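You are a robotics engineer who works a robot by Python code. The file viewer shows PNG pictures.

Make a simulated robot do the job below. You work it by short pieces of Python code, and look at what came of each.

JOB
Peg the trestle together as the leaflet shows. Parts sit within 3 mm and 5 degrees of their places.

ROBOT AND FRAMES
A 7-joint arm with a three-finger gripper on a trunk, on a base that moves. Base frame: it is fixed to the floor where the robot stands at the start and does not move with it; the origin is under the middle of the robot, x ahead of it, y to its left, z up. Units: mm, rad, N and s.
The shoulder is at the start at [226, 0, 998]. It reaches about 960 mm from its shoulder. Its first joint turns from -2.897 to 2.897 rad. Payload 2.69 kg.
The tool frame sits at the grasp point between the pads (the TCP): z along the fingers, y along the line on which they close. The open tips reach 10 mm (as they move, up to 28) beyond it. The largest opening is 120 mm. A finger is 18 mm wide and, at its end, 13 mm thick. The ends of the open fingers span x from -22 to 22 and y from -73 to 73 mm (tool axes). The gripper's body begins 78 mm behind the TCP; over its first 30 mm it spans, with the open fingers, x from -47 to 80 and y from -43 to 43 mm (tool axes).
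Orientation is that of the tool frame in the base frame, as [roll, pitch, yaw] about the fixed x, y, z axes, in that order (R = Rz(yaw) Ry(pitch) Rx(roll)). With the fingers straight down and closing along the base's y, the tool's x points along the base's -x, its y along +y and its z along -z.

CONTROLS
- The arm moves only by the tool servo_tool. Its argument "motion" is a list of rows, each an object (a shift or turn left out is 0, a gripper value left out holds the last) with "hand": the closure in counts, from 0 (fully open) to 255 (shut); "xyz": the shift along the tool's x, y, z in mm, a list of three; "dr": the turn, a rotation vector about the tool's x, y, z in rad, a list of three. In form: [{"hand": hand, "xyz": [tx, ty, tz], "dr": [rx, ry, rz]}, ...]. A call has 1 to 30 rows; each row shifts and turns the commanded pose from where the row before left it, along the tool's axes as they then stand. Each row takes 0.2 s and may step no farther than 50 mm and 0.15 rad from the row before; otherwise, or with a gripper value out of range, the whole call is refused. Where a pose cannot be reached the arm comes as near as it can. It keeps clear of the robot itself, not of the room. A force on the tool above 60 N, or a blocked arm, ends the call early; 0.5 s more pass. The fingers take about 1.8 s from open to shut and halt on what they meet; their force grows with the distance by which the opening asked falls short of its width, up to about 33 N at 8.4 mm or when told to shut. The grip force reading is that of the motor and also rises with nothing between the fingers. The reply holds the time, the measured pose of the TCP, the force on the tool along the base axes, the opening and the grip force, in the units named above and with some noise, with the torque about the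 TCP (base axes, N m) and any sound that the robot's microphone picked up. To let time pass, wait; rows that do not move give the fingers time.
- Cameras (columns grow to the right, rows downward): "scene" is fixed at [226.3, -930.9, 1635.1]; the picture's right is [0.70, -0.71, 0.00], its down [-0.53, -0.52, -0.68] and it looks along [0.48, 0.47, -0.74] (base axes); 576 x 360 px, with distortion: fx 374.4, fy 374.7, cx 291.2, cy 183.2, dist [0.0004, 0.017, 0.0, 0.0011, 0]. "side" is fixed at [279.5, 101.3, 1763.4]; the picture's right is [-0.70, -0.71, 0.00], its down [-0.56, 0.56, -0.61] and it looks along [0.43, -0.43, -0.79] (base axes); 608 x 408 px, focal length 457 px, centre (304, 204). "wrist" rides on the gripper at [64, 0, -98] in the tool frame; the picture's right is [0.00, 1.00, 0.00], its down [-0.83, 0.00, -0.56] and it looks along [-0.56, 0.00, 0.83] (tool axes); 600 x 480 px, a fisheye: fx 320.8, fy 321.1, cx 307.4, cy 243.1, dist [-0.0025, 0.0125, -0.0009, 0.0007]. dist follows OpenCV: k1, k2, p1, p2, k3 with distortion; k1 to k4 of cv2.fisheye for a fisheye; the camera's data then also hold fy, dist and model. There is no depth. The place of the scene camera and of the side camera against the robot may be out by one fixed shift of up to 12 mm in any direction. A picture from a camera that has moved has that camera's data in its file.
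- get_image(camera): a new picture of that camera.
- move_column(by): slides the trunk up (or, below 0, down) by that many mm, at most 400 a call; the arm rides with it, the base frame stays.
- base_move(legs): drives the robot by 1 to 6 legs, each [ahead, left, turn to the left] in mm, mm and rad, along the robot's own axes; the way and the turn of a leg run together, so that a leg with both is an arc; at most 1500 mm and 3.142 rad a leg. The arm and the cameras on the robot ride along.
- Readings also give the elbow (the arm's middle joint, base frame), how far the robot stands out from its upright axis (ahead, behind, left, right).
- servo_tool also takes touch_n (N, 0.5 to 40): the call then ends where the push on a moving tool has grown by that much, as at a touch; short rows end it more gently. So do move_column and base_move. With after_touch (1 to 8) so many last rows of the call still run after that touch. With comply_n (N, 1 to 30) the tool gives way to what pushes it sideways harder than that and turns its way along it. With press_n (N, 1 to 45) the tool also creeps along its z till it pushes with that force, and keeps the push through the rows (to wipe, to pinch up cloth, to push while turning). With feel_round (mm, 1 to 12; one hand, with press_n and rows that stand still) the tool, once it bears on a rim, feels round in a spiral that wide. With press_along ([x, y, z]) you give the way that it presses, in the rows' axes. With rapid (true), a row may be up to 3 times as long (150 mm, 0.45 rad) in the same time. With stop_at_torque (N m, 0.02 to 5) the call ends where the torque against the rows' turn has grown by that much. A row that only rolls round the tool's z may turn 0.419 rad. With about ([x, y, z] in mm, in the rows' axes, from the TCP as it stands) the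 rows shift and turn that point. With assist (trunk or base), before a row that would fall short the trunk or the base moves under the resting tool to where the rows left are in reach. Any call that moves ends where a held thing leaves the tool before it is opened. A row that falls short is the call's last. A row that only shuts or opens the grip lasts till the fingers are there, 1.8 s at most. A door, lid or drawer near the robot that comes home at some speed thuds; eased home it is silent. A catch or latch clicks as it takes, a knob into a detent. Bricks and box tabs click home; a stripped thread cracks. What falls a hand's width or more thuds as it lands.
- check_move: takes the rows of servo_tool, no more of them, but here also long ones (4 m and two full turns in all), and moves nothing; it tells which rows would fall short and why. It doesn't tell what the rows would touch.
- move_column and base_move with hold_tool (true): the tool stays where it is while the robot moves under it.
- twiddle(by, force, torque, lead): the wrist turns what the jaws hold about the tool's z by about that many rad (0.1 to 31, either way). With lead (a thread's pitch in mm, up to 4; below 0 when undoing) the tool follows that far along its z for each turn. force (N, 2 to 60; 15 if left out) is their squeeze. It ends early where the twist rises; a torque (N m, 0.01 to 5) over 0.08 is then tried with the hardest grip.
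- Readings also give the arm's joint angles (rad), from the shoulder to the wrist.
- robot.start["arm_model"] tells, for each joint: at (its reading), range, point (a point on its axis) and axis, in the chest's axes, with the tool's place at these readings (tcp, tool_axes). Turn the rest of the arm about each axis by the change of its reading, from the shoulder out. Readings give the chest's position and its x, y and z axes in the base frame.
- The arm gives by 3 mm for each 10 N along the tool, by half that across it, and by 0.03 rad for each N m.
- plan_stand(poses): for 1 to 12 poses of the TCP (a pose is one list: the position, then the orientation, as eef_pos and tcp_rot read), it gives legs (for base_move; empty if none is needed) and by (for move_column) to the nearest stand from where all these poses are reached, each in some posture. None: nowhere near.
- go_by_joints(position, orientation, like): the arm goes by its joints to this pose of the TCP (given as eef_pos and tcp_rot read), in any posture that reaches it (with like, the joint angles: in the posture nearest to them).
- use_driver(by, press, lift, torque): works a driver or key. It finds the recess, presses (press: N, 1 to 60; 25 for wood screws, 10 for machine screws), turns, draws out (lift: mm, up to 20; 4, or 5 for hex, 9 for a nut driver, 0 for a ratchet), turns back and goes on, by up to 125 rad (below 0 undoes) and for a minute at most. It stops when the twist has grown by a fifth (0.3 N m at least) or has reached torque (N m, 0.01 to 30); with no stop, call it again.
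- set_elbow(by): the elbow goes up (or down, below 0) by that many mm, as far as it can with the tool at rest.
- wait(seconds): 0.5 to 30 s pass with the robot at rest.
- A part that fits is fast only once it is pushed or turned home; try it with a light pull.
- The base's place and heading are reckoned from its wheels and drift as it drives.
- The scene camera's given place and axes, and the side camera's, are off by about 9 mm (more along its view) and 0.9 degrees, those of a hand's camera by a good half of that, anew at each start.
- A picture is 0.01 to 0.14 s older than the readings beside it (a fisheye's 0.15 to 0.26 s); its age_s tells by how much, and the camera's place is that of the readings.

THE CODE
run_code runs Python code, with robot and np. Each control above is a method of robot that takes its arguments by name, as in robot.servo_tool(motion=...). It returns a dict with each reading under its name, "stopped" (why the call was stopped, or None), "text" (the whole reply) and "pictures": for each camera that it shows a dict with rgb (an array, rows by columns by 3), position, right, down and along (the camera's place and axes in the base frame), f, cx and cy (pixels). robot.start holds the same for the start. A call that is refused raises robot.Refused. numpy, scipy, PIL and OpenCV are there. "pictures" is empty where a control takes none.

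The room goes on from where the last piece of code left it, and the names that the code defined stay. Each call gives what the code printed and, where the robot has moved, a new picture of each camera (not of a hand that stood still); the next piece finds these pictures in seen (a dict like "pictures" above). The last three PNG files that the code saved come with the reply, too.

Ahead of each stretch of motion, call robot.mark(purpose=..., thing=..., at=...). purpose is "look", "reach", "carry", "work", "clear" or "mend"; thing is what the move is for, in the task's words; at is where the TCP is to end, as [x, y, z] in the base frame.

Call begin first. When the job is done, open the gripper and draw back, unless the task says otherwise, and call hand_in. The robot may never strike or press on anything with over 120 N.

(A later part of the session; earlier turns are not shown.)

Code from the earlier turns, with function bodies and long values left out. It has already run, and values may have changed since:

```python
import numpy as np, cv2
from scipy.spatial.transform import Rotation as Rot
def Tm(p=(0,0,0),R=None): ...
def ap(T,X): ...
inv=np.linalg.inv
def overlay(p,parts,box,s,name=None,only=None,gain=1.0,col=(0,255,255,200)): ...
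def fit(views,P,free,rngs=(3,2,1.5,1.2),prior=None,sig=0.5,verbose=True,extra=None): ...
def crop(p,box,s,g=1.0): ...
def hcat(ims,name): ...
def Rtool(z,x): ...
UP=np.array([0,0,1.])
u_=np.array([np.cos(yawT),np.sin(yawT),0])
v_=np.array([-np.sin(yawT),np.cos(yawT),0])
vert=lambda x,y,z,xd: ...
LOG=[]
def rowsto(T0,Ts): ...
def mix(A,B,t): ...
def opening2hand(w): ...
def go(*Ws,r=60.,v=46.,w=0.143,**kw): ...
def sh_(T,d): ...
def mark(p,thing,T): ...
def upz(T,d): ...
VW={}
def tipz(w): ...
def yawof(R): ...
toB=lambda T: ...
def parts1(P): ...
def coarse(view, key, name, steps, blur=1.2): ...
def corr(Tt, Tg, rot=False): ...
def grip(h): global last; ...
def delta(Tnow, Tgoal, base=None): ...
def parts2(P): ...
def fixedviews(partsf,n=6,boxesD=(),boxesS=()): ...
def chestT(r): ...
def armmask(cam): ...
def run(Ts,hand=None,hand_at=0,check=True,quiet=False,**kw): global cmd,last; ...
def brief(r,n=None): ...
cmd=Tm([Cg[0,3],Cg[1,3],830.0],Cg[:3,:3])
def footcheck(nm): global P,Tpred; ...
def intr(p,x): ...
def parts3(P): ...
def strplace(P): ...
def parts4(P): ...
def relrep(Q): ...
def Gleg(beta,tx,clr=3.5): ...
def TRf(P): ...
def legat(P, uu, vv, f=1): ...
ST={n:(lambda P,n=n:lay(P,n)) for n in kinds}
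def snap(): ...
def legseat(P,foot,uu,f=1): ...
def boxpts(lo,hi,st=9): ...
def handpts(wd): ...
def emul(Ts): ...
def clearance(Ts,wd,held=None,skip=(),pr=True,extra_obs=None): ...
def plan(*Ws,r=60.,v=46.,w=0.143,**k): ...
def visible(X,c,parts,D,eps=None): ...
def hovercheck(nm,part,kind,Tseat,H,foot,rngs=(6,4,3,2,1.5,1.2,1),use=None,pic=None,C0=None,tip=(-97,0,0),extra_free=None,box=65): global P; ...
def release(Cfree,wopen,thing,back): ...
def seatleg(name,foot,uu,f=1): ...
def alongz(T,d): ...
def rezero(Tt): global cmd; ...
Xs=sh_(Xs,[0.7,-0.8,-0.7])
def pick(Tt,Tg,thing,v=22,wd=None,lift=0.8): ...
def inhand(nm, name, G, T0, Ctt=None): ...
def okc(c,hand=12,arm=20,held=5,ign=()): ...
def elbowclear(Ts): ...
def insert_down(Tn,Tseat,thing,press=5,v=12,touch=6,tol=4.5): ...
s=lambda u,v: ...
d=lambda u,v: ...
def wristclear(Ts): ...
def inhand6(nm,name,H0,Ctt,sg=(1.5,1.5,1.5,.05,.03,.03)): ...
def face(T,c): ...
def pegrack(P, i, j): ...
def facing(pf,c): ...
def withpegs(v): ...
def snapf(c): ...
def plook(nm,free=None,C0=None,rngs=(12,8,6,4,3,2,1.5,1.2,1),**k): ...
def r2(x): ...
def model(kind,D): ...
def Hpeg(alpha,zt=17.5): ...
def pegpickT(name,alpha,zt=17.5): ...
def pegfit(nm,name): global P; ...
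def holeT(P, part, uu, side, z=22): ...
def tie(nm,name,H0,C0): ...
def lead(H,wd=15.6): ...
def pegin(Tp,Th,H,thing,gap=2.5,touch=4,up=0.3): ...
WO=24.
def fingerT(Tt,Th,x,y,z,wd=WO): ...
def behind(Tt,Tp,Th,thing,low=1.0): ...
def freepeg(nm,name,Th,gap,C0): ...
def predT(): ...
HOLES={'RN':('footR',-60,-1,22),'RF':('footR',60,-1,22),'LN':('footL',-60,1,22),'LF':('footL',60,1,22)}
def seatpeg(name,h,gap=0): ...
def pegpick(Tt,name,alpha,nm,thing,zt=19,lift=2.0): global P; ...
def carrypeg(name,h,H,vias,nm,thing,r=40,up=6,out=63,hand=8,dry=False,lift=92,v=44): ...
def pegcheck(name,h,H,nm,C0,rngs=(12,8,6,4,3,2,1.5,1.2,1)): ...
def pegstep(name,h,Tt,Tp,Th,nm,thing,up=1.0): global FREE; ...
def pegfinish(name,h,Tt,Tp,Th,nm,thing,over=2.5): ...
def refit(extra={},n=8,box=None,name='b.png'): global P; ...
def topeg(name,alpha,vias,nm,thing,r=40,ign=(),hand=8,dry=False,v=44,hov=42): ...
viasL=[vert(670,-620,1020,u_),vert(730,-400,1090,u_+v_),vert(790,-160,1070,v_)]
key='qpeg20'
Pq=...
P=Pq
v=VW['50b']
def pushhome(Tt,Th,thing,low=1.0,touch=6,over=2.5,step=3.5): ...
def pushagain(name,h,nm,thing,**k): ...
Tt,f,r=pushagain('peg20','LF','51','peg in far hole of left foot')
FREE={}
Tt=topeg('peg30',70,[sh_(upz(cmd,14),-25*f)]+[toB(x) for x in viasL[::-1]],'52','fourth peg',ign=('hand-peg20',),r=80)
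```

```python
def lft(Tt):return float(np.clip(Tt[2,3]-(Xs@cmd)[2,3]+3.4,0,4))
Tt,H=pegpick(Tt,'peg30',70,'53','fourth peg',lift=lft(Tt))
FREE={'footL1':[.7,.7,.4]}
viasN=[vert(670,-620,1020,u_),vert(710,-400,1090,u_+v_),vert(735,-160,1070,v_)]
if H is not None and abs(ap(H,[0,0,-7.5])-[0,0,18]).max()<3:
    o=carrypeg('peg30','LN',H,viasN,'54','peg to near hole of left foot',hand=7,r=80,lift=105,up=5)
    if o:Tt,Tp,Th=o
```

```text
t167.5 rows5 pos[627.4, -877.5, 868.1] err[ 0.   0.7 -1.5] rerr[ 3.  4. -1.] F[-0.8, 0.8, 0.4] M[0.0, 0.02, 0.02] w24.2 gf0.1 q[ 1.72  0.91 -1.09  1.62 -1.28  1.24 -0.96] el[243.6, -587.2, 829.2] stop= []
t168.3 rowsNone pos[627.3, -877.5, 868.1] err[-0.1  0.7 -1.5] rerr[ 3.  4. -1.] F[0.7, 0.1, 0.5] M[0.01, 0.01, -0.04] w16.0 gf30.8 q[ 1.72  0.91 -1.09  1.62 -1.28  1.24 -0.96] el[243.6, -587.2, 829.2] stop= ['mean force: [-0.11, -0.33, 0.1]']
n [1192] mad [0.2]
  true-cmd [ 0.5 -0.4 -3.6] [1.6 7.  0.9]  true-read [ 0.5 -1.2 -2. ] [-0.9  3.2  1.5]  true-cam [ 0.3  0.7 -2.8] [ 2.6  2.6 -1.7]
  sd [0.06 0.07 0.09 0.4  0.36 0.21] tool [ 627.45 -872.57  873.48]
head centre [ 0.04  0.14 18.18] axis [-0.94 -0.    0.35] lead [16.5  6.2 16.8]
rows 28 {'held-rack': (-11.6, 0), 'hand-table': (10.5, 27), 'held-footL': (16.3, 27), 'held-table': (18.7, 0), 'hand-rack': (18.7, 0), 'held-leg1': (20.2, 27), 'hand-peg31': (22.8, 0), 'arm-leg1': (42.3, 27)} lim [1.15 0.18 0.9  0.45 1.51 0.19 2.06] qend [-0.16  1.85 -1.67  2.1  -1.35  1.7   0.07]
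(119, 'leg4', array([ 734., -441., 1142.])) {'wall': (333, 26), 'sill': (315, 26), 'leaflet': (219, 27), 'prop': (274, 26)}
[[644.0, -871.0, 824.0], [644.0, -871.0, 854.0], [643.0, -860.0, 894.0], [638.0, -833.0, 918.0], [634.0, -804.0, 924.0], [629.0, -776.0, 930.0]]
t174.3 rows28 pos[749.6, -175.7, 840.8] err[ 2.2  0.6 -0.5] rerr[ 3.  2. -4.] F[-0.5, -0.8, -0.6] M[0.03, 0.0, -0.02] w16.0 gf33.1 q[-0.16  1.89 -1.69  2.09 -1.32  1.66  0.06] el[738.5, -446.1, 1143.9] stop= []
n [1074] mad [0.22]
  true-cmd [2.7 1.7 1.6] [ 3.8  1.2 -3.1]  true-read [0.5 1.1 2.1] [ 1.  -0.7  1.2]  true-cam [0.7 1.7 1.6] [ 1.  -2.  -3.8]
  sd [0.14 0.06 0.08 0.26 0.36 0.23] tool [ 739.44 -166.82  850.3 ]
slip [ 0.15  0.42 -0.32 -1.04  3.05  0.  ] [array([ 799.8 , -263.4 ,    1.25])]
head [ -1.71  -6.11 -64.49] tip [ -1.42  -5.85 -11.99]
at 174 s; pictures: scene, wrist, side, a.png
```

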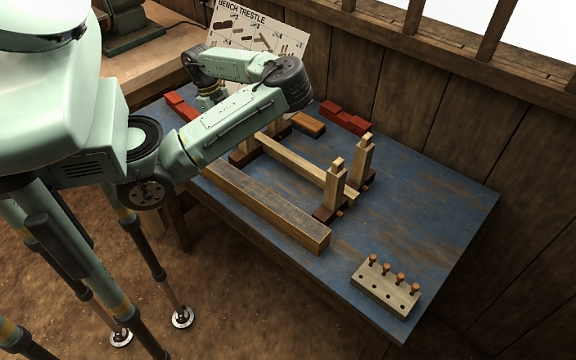

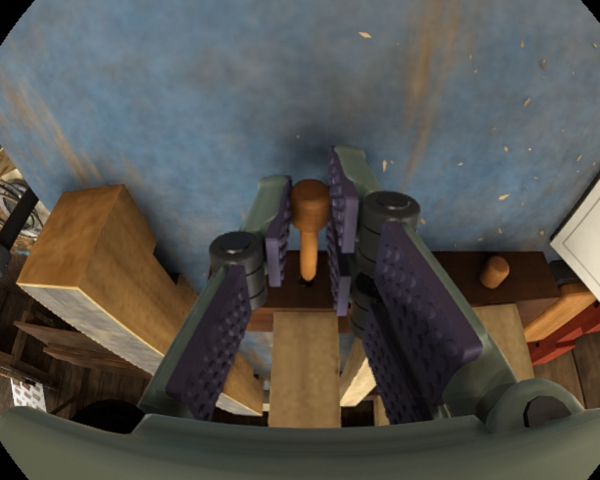

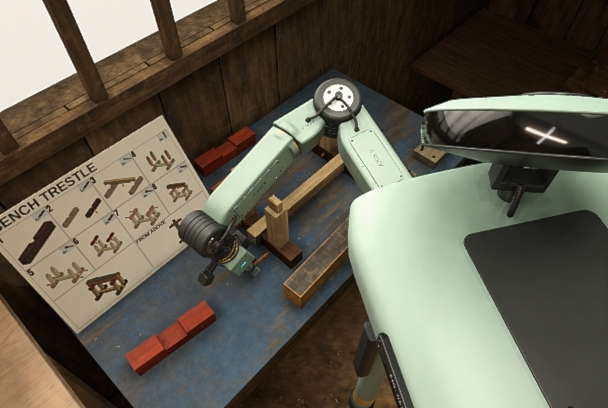

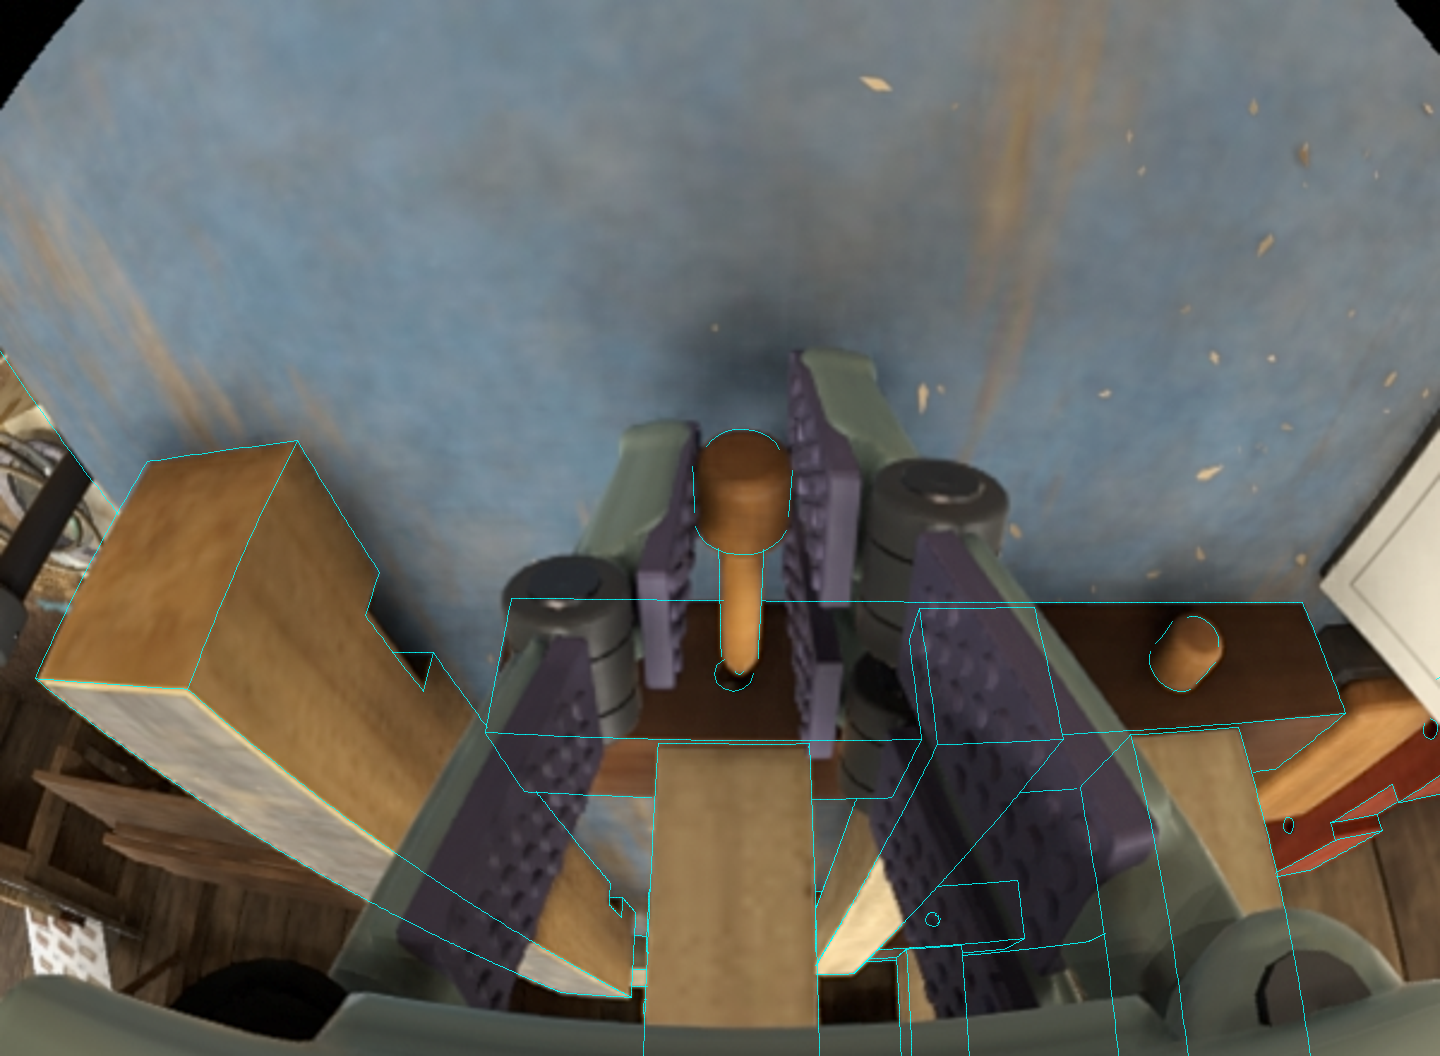

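```python
Tt,Tp,Th,r=pegstep('peg30','LN',Tt,Tp,Th,'55','peg into near hole of left foot',up=1.9)
```

```text
t176.0 rows8 pos[746.6, -194.6, 839.1] err[0.8 0.  2.1] rerr[ 3.  8. -2.] F[-1.1, 0.1, -0.8] M[0.02, -0.01, 0.0] w16.0 gf32.8 q[-0.11  1.89 -1.7   2.13 -1.34  1.66  0.04] el[733.4, -461.7, 1145.4] stop=stopped in row 5: the force on the tool changed by as much as was asked; the commanded pose now lies on the ro []
head gap by command 46.1 planned 19.3
n [1072] mad [0.22]
  true-cmd [ 1.7  1.5 -1.6] [-0.9  8.1  2.5]  true-read [ 0.8  1.5 -3.7] [-3.4  0.4  4.9]  true-cam [ 2.8  0.3 -2.6] [-3.6 -1.   0.9]
  sd [0.1  0.05 0.06 0.24 0.32 0.23] tool [ 737.09 -185.32  842.83]
slip [ 0.02 -0.09  0.1  -0.74 -0.12  0.  ] [array([ 799.59, -263.51,    1.49])]
head [  0.53   1.14 -46.14] tip [0.45 0.95 6.36]
at 176 s; pictures: scene, wrist, side, a.png
```

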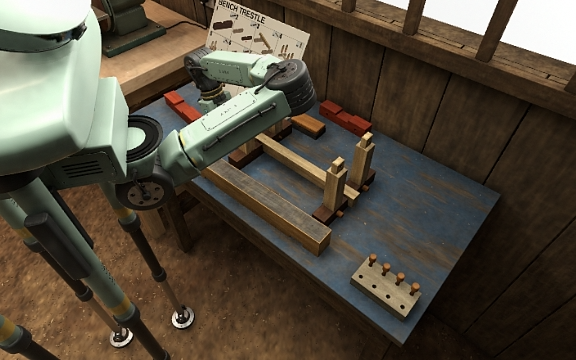

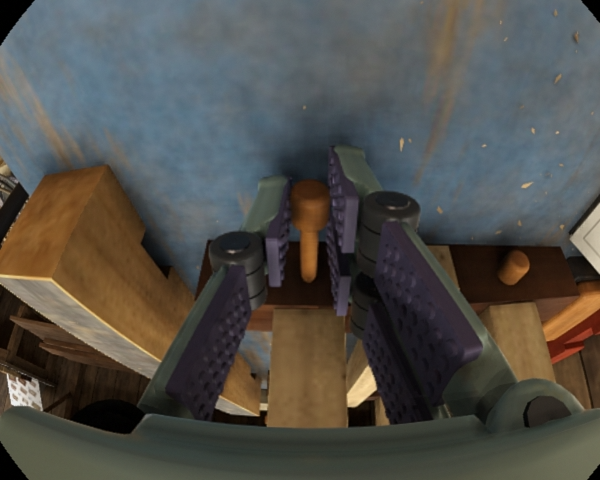

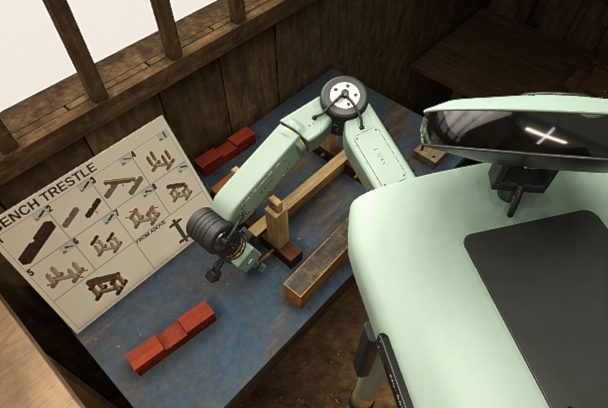

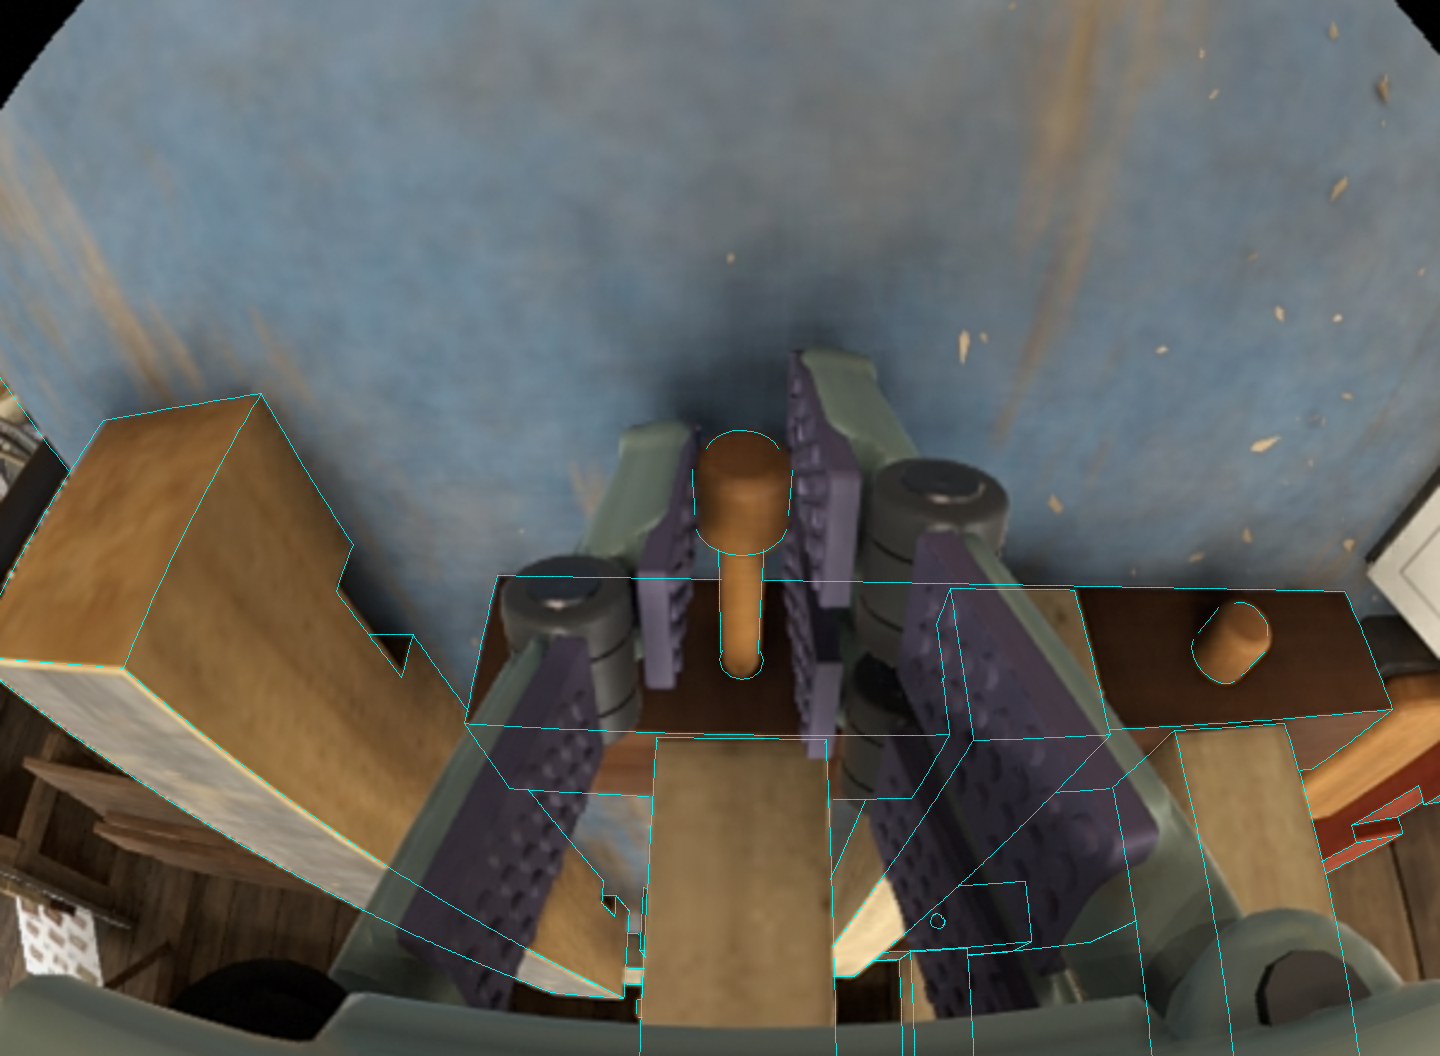

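```python
Tt,Tp,Th,r=pegstep('peg30','LN',Tt,Tp,Th,'56','peg into near hole of left foot',up=0.5)
if not r['stopped']:
    o=pegfinish('peg30','LN',Tt,Tp,Th,'57','peg in near hole of left foot')
    if o:Tt,f,r=o
```

```text
t178.0 rows6 pos[747.4, -216.0, 841.4] err[1.  0.  2.7] rerr[3. 9. 0.] F[0.5, 0.8, -0.8] M[0.05, 0.01, 0.0] w16.0 gf32.6 q[-0.04  1.9  -1.68  2.17 -1.35  1.65  0.01] el[722.1, -485.0, 1151.5] stop=stopped in row 6: the force on the tool changed by as much as was asked; the commanded pose now lies on the ro []
head gap by command 24.8 planned 19.2
n [1072] mad [0.24]
  true-cmd [ 2.2 -0.2 -0.5] [-0.  10.9  0.6]  true-read [ 1.2 -0.2 -3.2] [-2.7  1.9  0.3]  true-cam [ 1.5  0.3 -2.9] [-1.4  0.4 -3.8]
  sd [0.09 0.05 0.04 0.26 0.33 0.23] tool [ 738.58 -208.43  845.65]
slip [ -0.06  -0.08   0.14  -1.63 -11.53   0.  ] [array([ 799.49, -264.7 ,    2.23])]
head [ -1.14  -1.69 -24.89] tip [-0.97 -1.56 27.61]
at 178 s; pictures: scene, wrist, side, a.png
```

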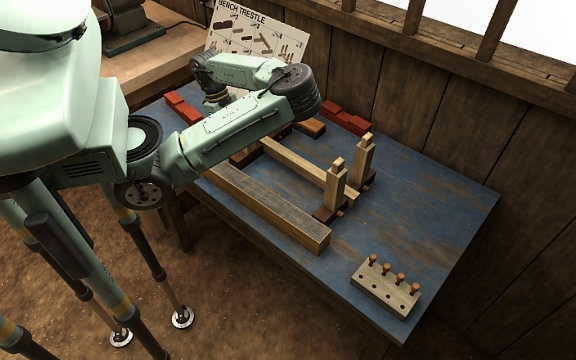

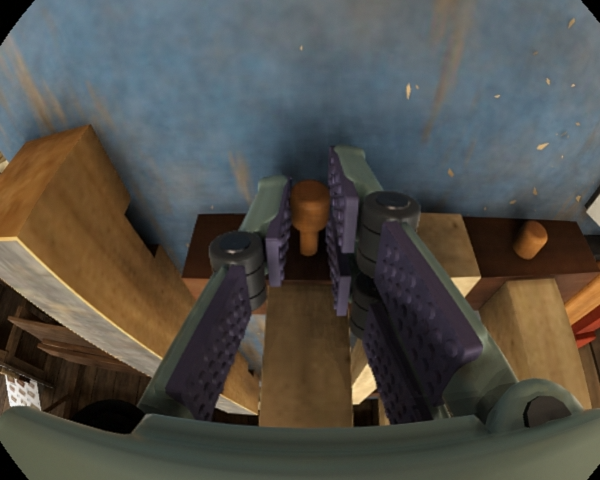

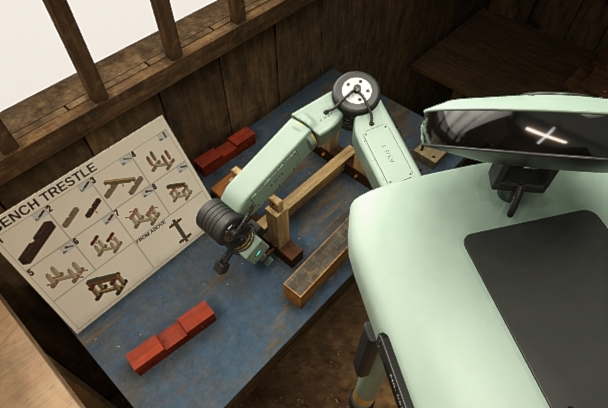

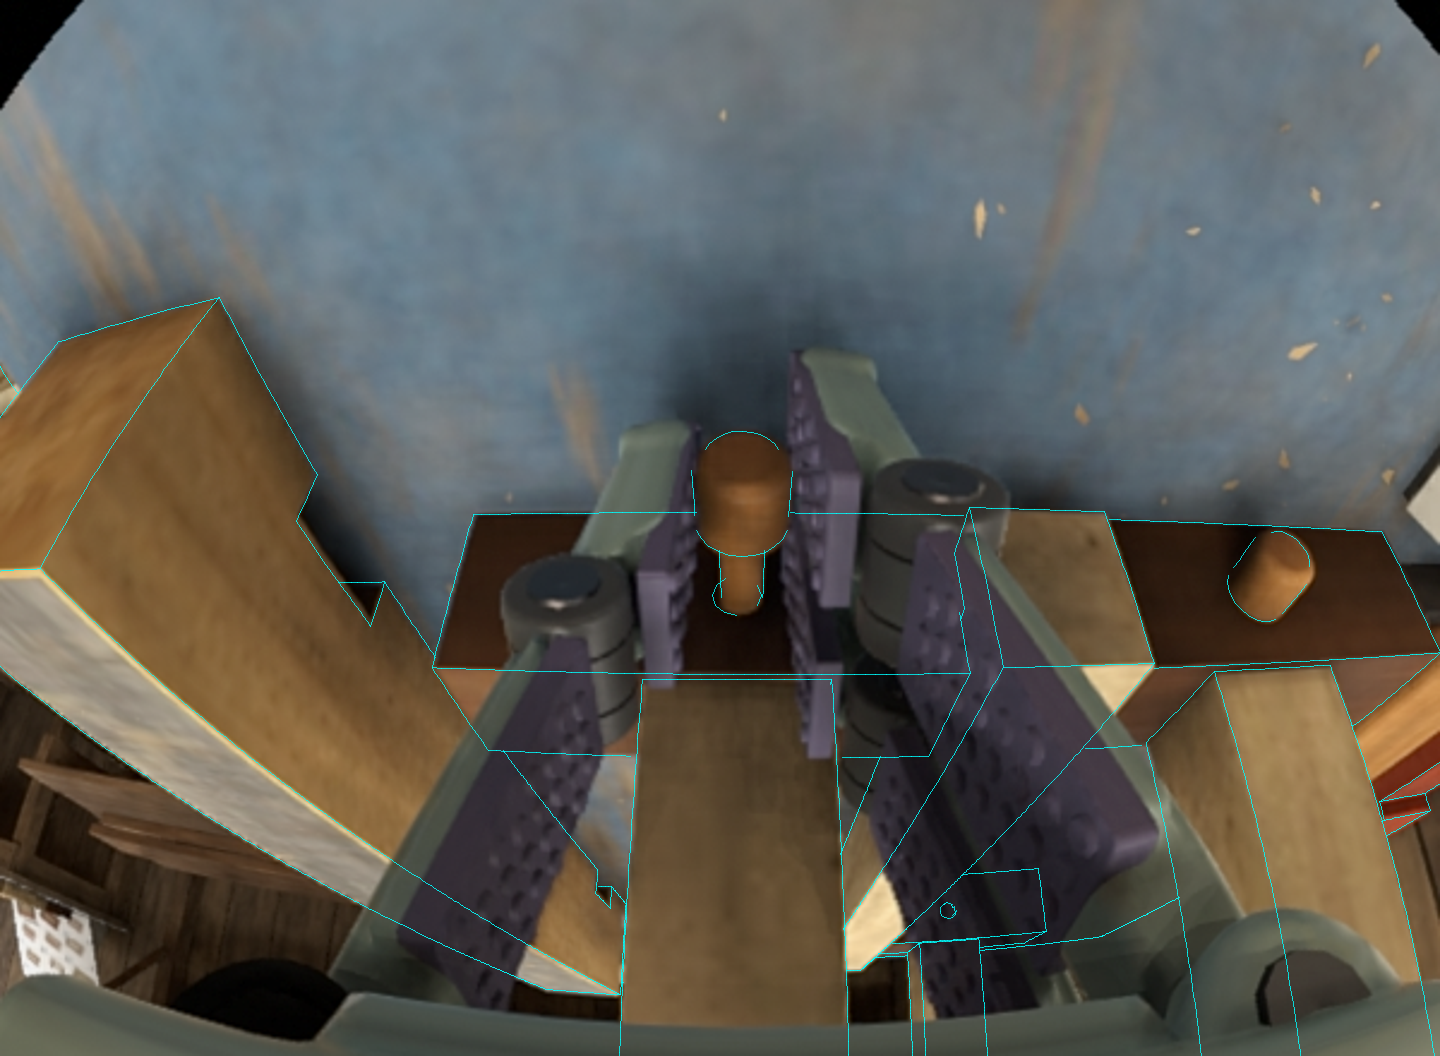

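```python
o=pegfinish('peg30','LN',Tt,Tp,Th,'57','peg in near hole of left foot')
if o:Tt,f,r=o
```

```text
t178.6 rowsNone pos[747.6, -216.1, 841.4] err[ 1.2 -0.1  2.7] rerr[ 3.  9. -2.] F[0.0, 0.9, -0.2] M[0.01, -0.01, 0.03] w24.5 gf0.1 q[-0.04  1.9  -1.68  2.17 -1.34  1.66  0.01] el[722.1, -485.0, 1151.5] stop= ['mean force: [0.12, -0.03, 0.06]']
t180.0 rows5 pos[728.0, -180.9, 839.7] err[ 1.5 -0.6  2.6] rerr[ 3.  9. -2.] F[-0.3, -1.3, -0.5] M[0.01, 0.0, 0.02] w24.5 gf0.0 q[-0.15  1.9  -1.68  2.16 -1.31  1.66  0.1 ] el[738.6, -453.5, 1147.7] stop= []
n [1065] mad [0.21]
  true-cmd [ 2.5 -1.1  0.2] [0.2 9.9 1.9]  true-read [ 1.1 -0.5 -2.4] [-2.5  0.9  3.6]  true-cam [ 1.9  0.2 -3.9] [-1.1 -0.3 -1.5]
  sd [0.09 0.05 0.06 0.23 0.31 0.26] tool [ 718.5  -173.92  844.68]
peg [ -1.49   0.42 -27.09] corner [ -0.42   0.35 -43.11]
t182.5 rows11 pos[727.5, -209.3, 840.2] err[0.7 1.6 3.7] rerr[ 8. 10. -0.] F[-1.7, 4.9, -0.7] M[0.08, 0.05, 0.06] w24.5 gf0.1 q[-0.06  1.9  -1.67  2.22 -1.33  1.64  0.07] el[726.4, -478.8, 1152.9] stop= []
cmd beyond home 2.5
n [1037] mad [0.23]
  true-cmd [ 1.7  2.4 -0.1] [ 2.  12.   2.2]  true-read [ 1.1  0.8 -3.9] [-5.7  1.8  2.3]  true-cam [ 1.7  0.2 -3.9] [-3.8  1.2 -2.7]
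  sd [0.08 0.05 0.04 0.23 0.32 0.25] tool [ 718.43 -201.02  843.73]
corner [  0.08   1.39 -16.01] [array([ 798.85, -264.1 ,    2.4 ])]
at 183 s; pictures: scene, wrist, side, a.png
```

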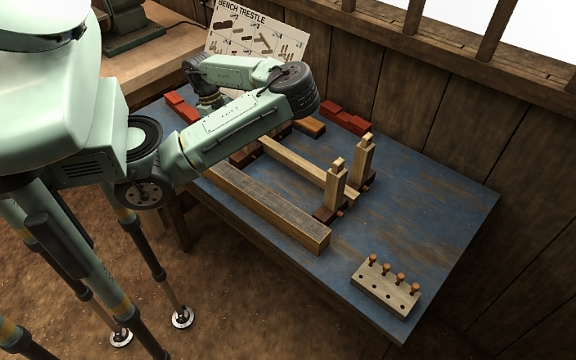

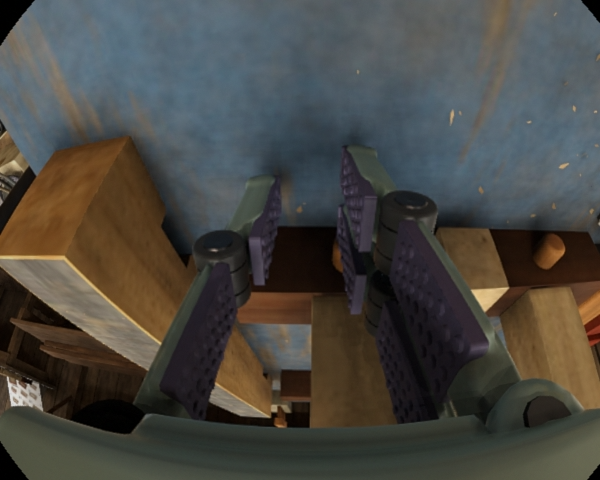

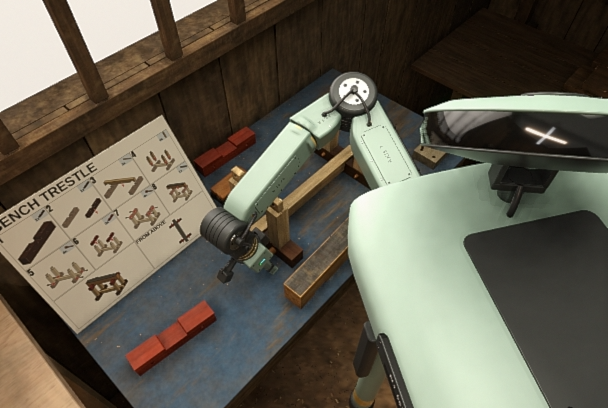

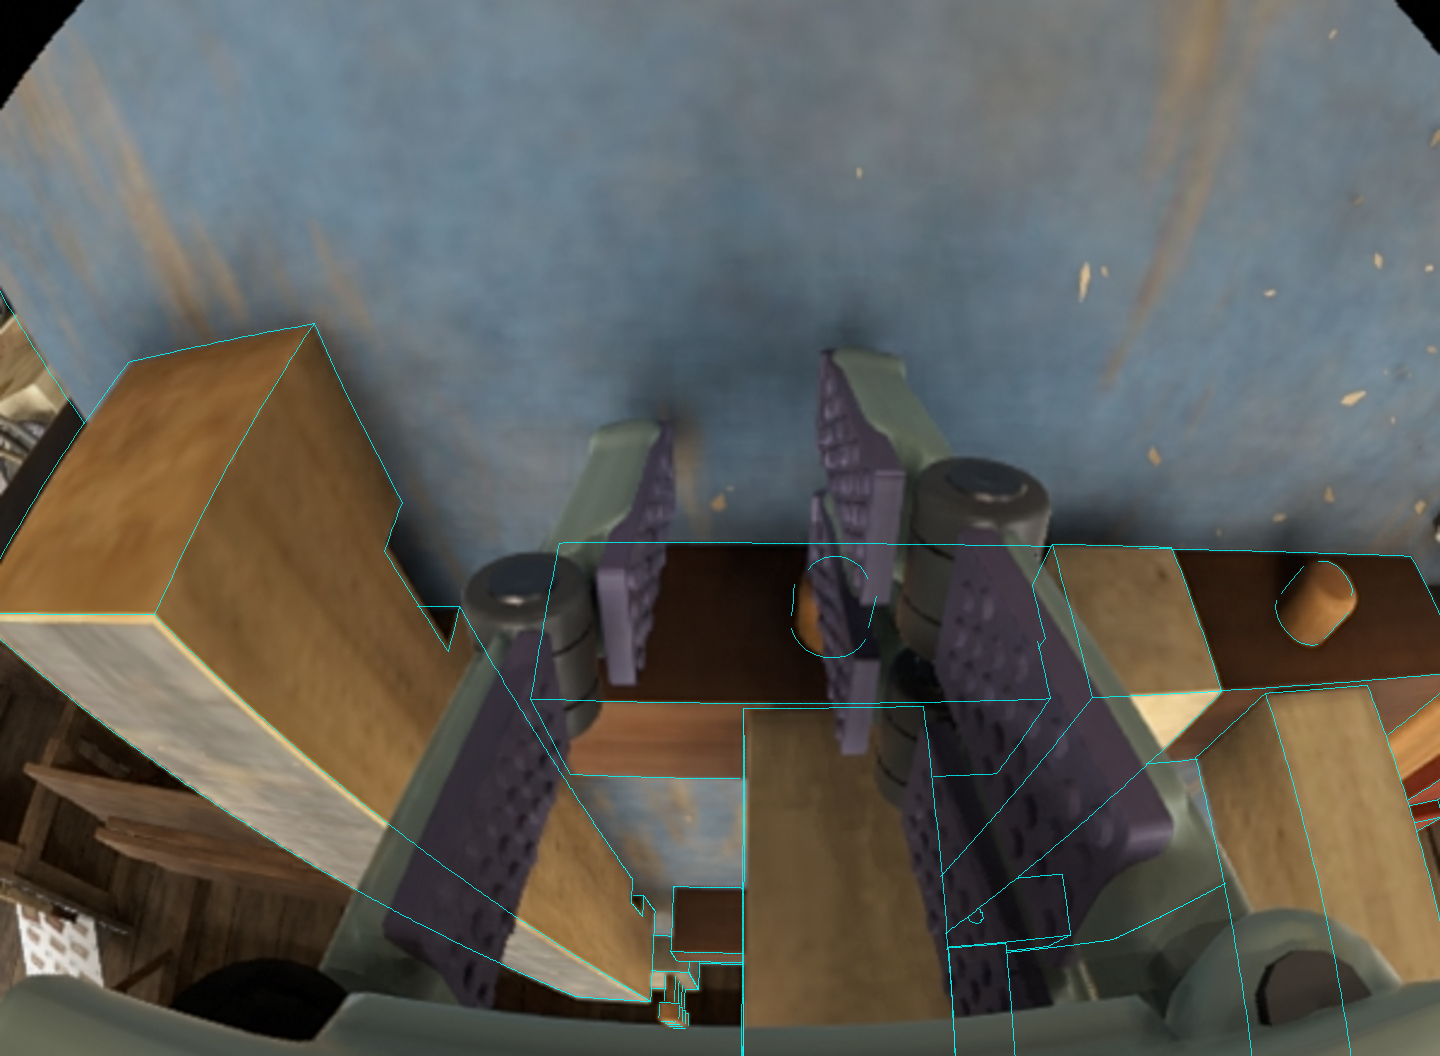

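```python
P['qpeg20'][2]=0
def headpickT(name,lean=0,sg=1):
    Th_=ST[name](P)[1];x=Th_[:3,0]*np.sign(Th_[1,0])*sg
    return Tm(ap(Th_,[0,0,8+tipz(40)]),Rtool(-UP,x))
Tg=headpickT('head1');print(Tg)
Wh=toB(upz(Tg,75))
Ts=plan(sh_(upz(cmd,14),-25*f),mix(sh_(upz(cmd,95),-50*f),Wh,.35),Wh,r=50,v=44)
c=clearance(Ts,56,skip=('pegs',));print(elbowclear(Ts),wristclear(Ts))
c=clearance(Ts,24,skip=('pegs',))
print(robot.check_move(motion=rowsto(cmd,Ts+[toB(Tg)]))['text'])
```

```text
[[  0.08   1.    -0.   731.88]
 [  1.    -0.08  -0.    51.77]
 [  0.     0.    -1.   839.37]
 [  0.     0.     0.     1.  ]]
rows 9 {'hand-peg30': (5.2, 0), 'hand-table': (11.8, 0), 'hand-footL': (19.7, 0), 'hand-leg1': (24.8, 0)} lim [2.32 0.24 0.89 0.36 1.54 0.3  2.78] qend [-0.54  1.85 -1.55  1.72 -1.29  1.55  0.22]
(78, 'leg1', array([ 746., -310., 1146.])) {'wall': (329, 8), 'sill': (311, 8), 'leaflet': (240, 0), 'prop': (275, 8)}
rows 9 {'hand-peg30': (4.0, 0), 'hand-table': (9.2, 0), 'hand-footL': (19.0, 0)} lim [2.32 0.24 0.89 0.36 1.54 0.3  2.78] qend [-0.54  1.85 -1.55  1.72 -1.29  1.55  0.22]
every row is in reach
at 183 s; pictures: scene, wrist, side
```

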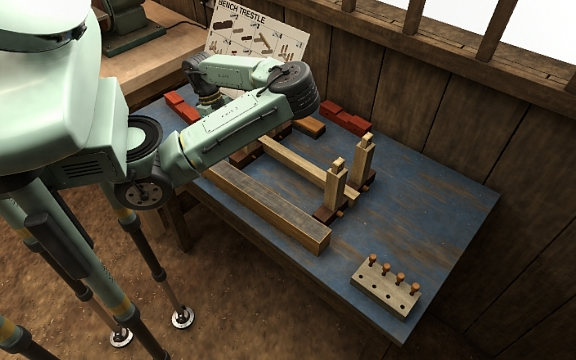

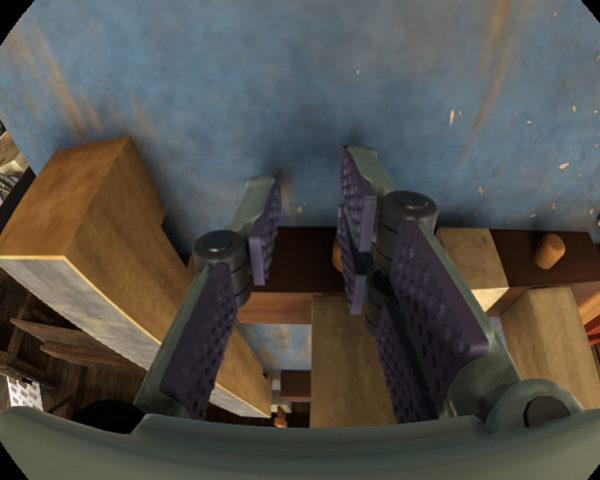

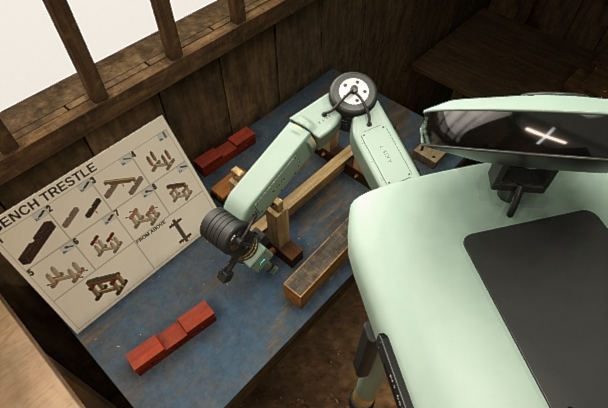

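```python
e=elbowclear(Ts+[toB(upz(Tg,35)),toB(Tg)]);print(e);clearance(Ts+[toB(upz(Tg,35)),toB(Tg)],56,skip=('pegs',))
if e[0]>30:
    mark('reach','left head',Wh);run(Ts,hand=opening2hand(58),hand_at=2)
    Tt=plook('58',free={'head10':[4,4,2],'footL1':[.5,.5,.3]});print(P['head10'])
    refit({'sleg1':[.3,.3,.3,.01,.01,.01],'sleg2':[.3,.3,.3,.01,.01,.01]})
```

```text
(42, 'leg1', array([ 755., -307., 1111.]))
rows 11 {'hand-peg30': (5.2, 0), 'hand-head1': (8.0, 10), 'hand-table': (10.0, 10), 'hand-footL': (19.7, 0), 'hand-leg1': (24.8, 0), 'arm-leg1': (42.6, 10)} lim [2.32 0.24 0.89 0.36 1.46 0.3  2.76] qend [-0.54  1.76 -1.66  1.75 -1.4   1.45  0.24]
t184.8 rows9 pos[746.4, 43.8, 909.3] err[ 0.7 -0.2  2.4] rerr[ 4.  8. -4.] F[0.4, 0.1, 0.7] M[0.01, 0.01, 0.01] w57.1 gf0.1 q[-0.53  1.88 -1.57  1.71 -1.26  1.53  0.21] el[758.1, -319.4, 1149.0] stop= []
n [748] mad [0.23]
  true-cmd [ 2.8 -2.5  0.8] [ 6.9 11.3 -3.2]  true-read [ 2.2 -2.3 -1.5] [3.1 2.9 0.4]  true-cam [ 1.6 -2.6 -2.5] [ 2.8  3.5 -3.8]
  sd [0.44 0.36 0.21 0.75 1.03 0.7 ] tool [734.72  49.24 915.19]
[732.98  50.27  84.86]
{'footR1': array([ 811.83, -583.96,    2.09]), 'footL1': array([ 799.36, -265.11,    2.36]), 'str2': array([ 805.84, -424.69,   92.13]), 'sleg1': array([-0.07, -0.38, -0.01,  0.  , -0.  ,  0.  ]), 'sleg2': array([-0.02, -0.05,  0.09, -0.  ,  0.  ,  0.01])}
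at 185 s; pictures: scene, wrist, side, a.png, b.png
```

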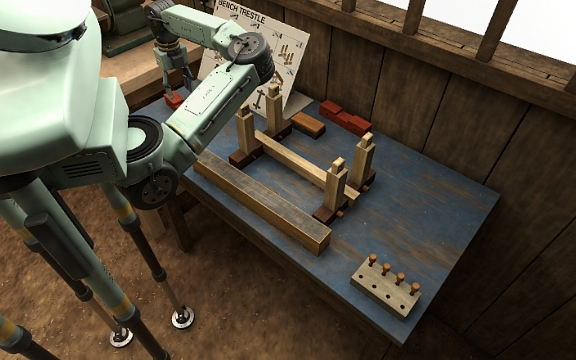

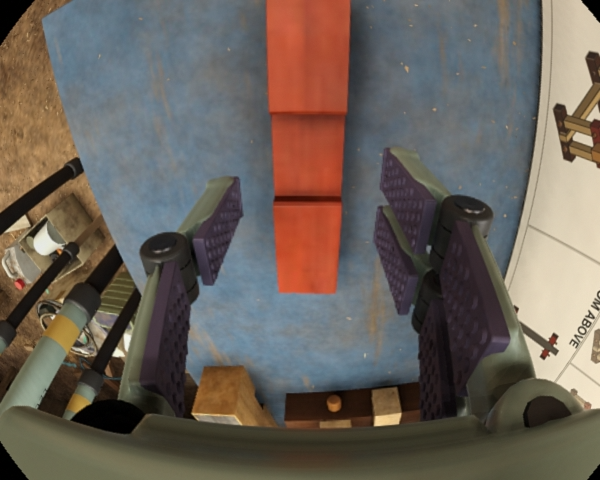

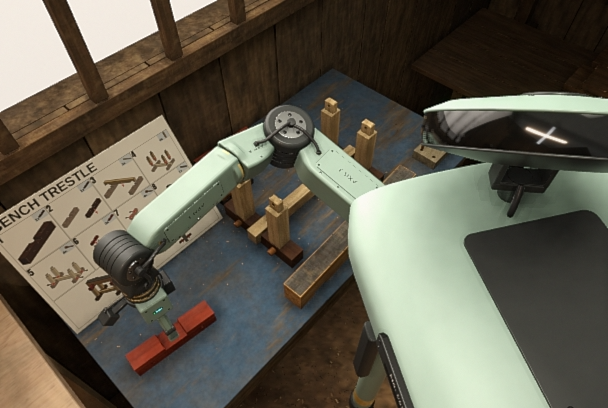

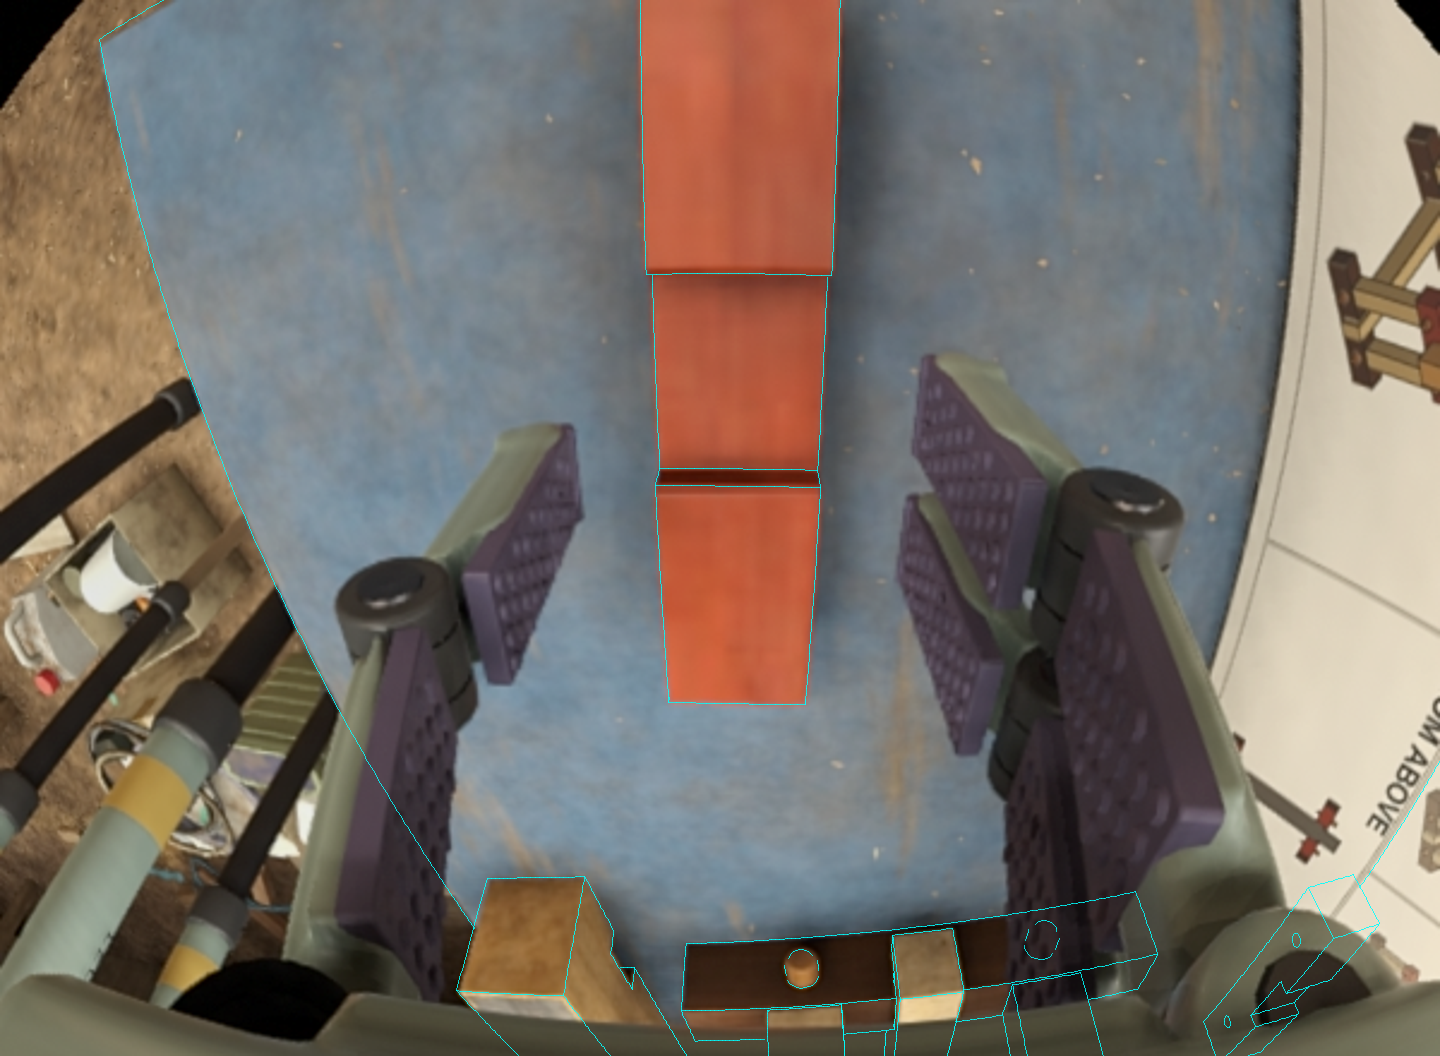

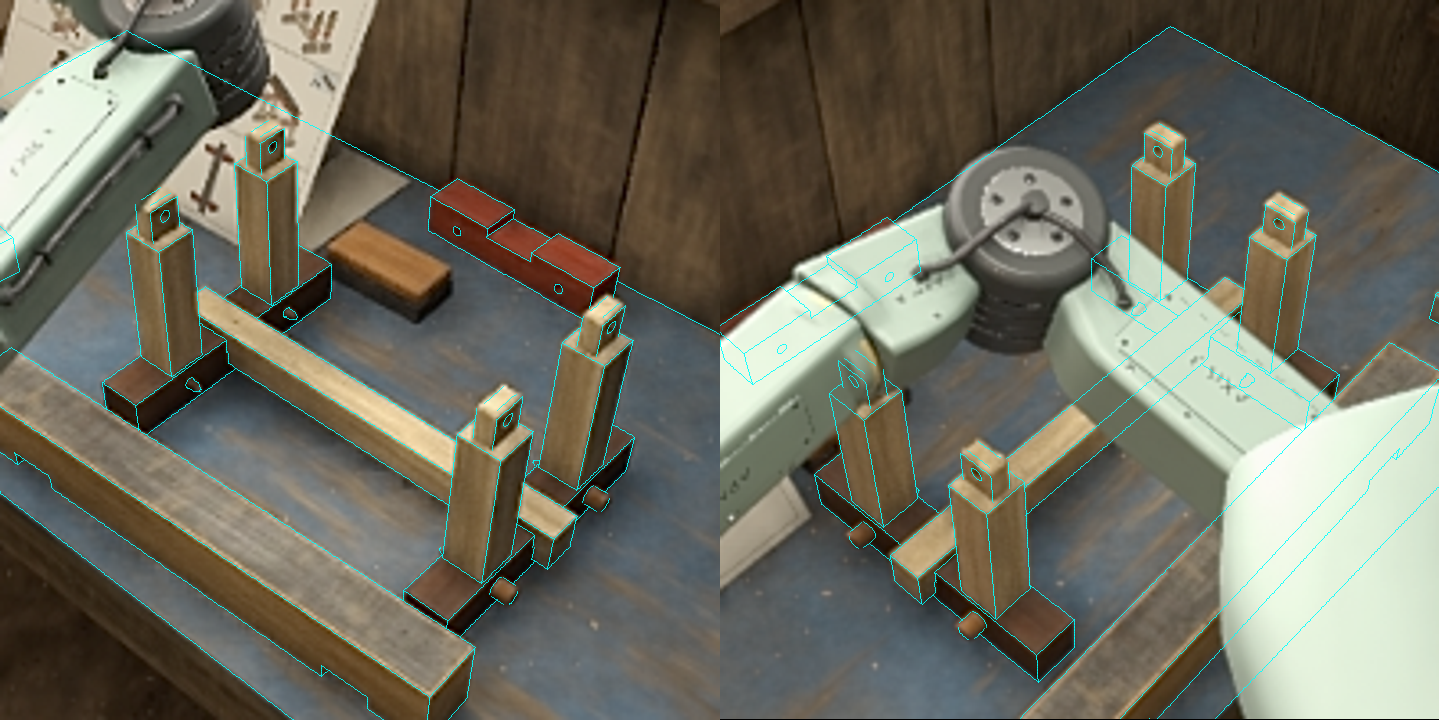

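```python
Tg=headpickT('head1');Cg=upz(corr(Tt,Tg,rot=True),2.0)
mark('reach','left head',Cg);r=go(upz(Cg,45),Cg,r=20,v=24,touch_n=8)
if not r['stopped']:
    grip(255)
    Tt=plook('59',C0=predT(),free={'head10':[2,2,1]});print(P['head10']);H=inv(Tt)@ST['head1'](P)[1];print(H,Rot.from_matrix(H[:3,:3]@np.diag([1,-1,-1])).as_rotvec()*1e3)
```

```text
t188.8 rows6 pos[744.0, 44.7, 837.8] err[ 0.  -0.4  4.7] rerr[-0.  6. -2.] F[0.0, 0.0, -1.4] M[-0.01, 0.03, -0.01] w57.1 gf0.0 q[-0.56  1.8  -1.68  1.75 -1.36  1.44  0.24] el[760.0, -312.9, 1117.9] stop= []
t190.3 rowsNone pos[743.9, 44.7, 837.8] err[-0.1 -0.4  4.7] rerr[-0.  6. -2.] F[0.6, 0.3, 0.0] M[0.03, 0.07, 0.01] w39.8 gf32.3 q[-0.56  1.8  -1.68  1.75 -1.36  1.44  0.24] el[760.0, -312.9, 1117.9] stop= ['mean force: [0.0, 0.13, -0.23]']
n [595] mad [0.23]
  true-cmd [ 3.4 -7.7  2.3] [ 4.  -8.3 -9.4]  true-read [ 3.5 -7.3 -2.4] [  4.5 -14.6  -7.7]  true-cam [ 2.8 -9.  -2.3] [  4.  -14.2 -11.3]
  sd [0.91 0.44 0.27 0.62 1.66 1.15] tool [733.55  45.13 842.8 ]
[734.05  45.39  84.38]
[[ 1.    0.   -0.    0.35]
 [ 0.   -1.    0.02 -0.28]
 [-0.   -0.02 -1.   38.15]
 [ 0.    0.    0.    1.  ]] [19.73  1.15  2.1 ]
at 190 s; pictures: scene, wrist, side, a.png
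```

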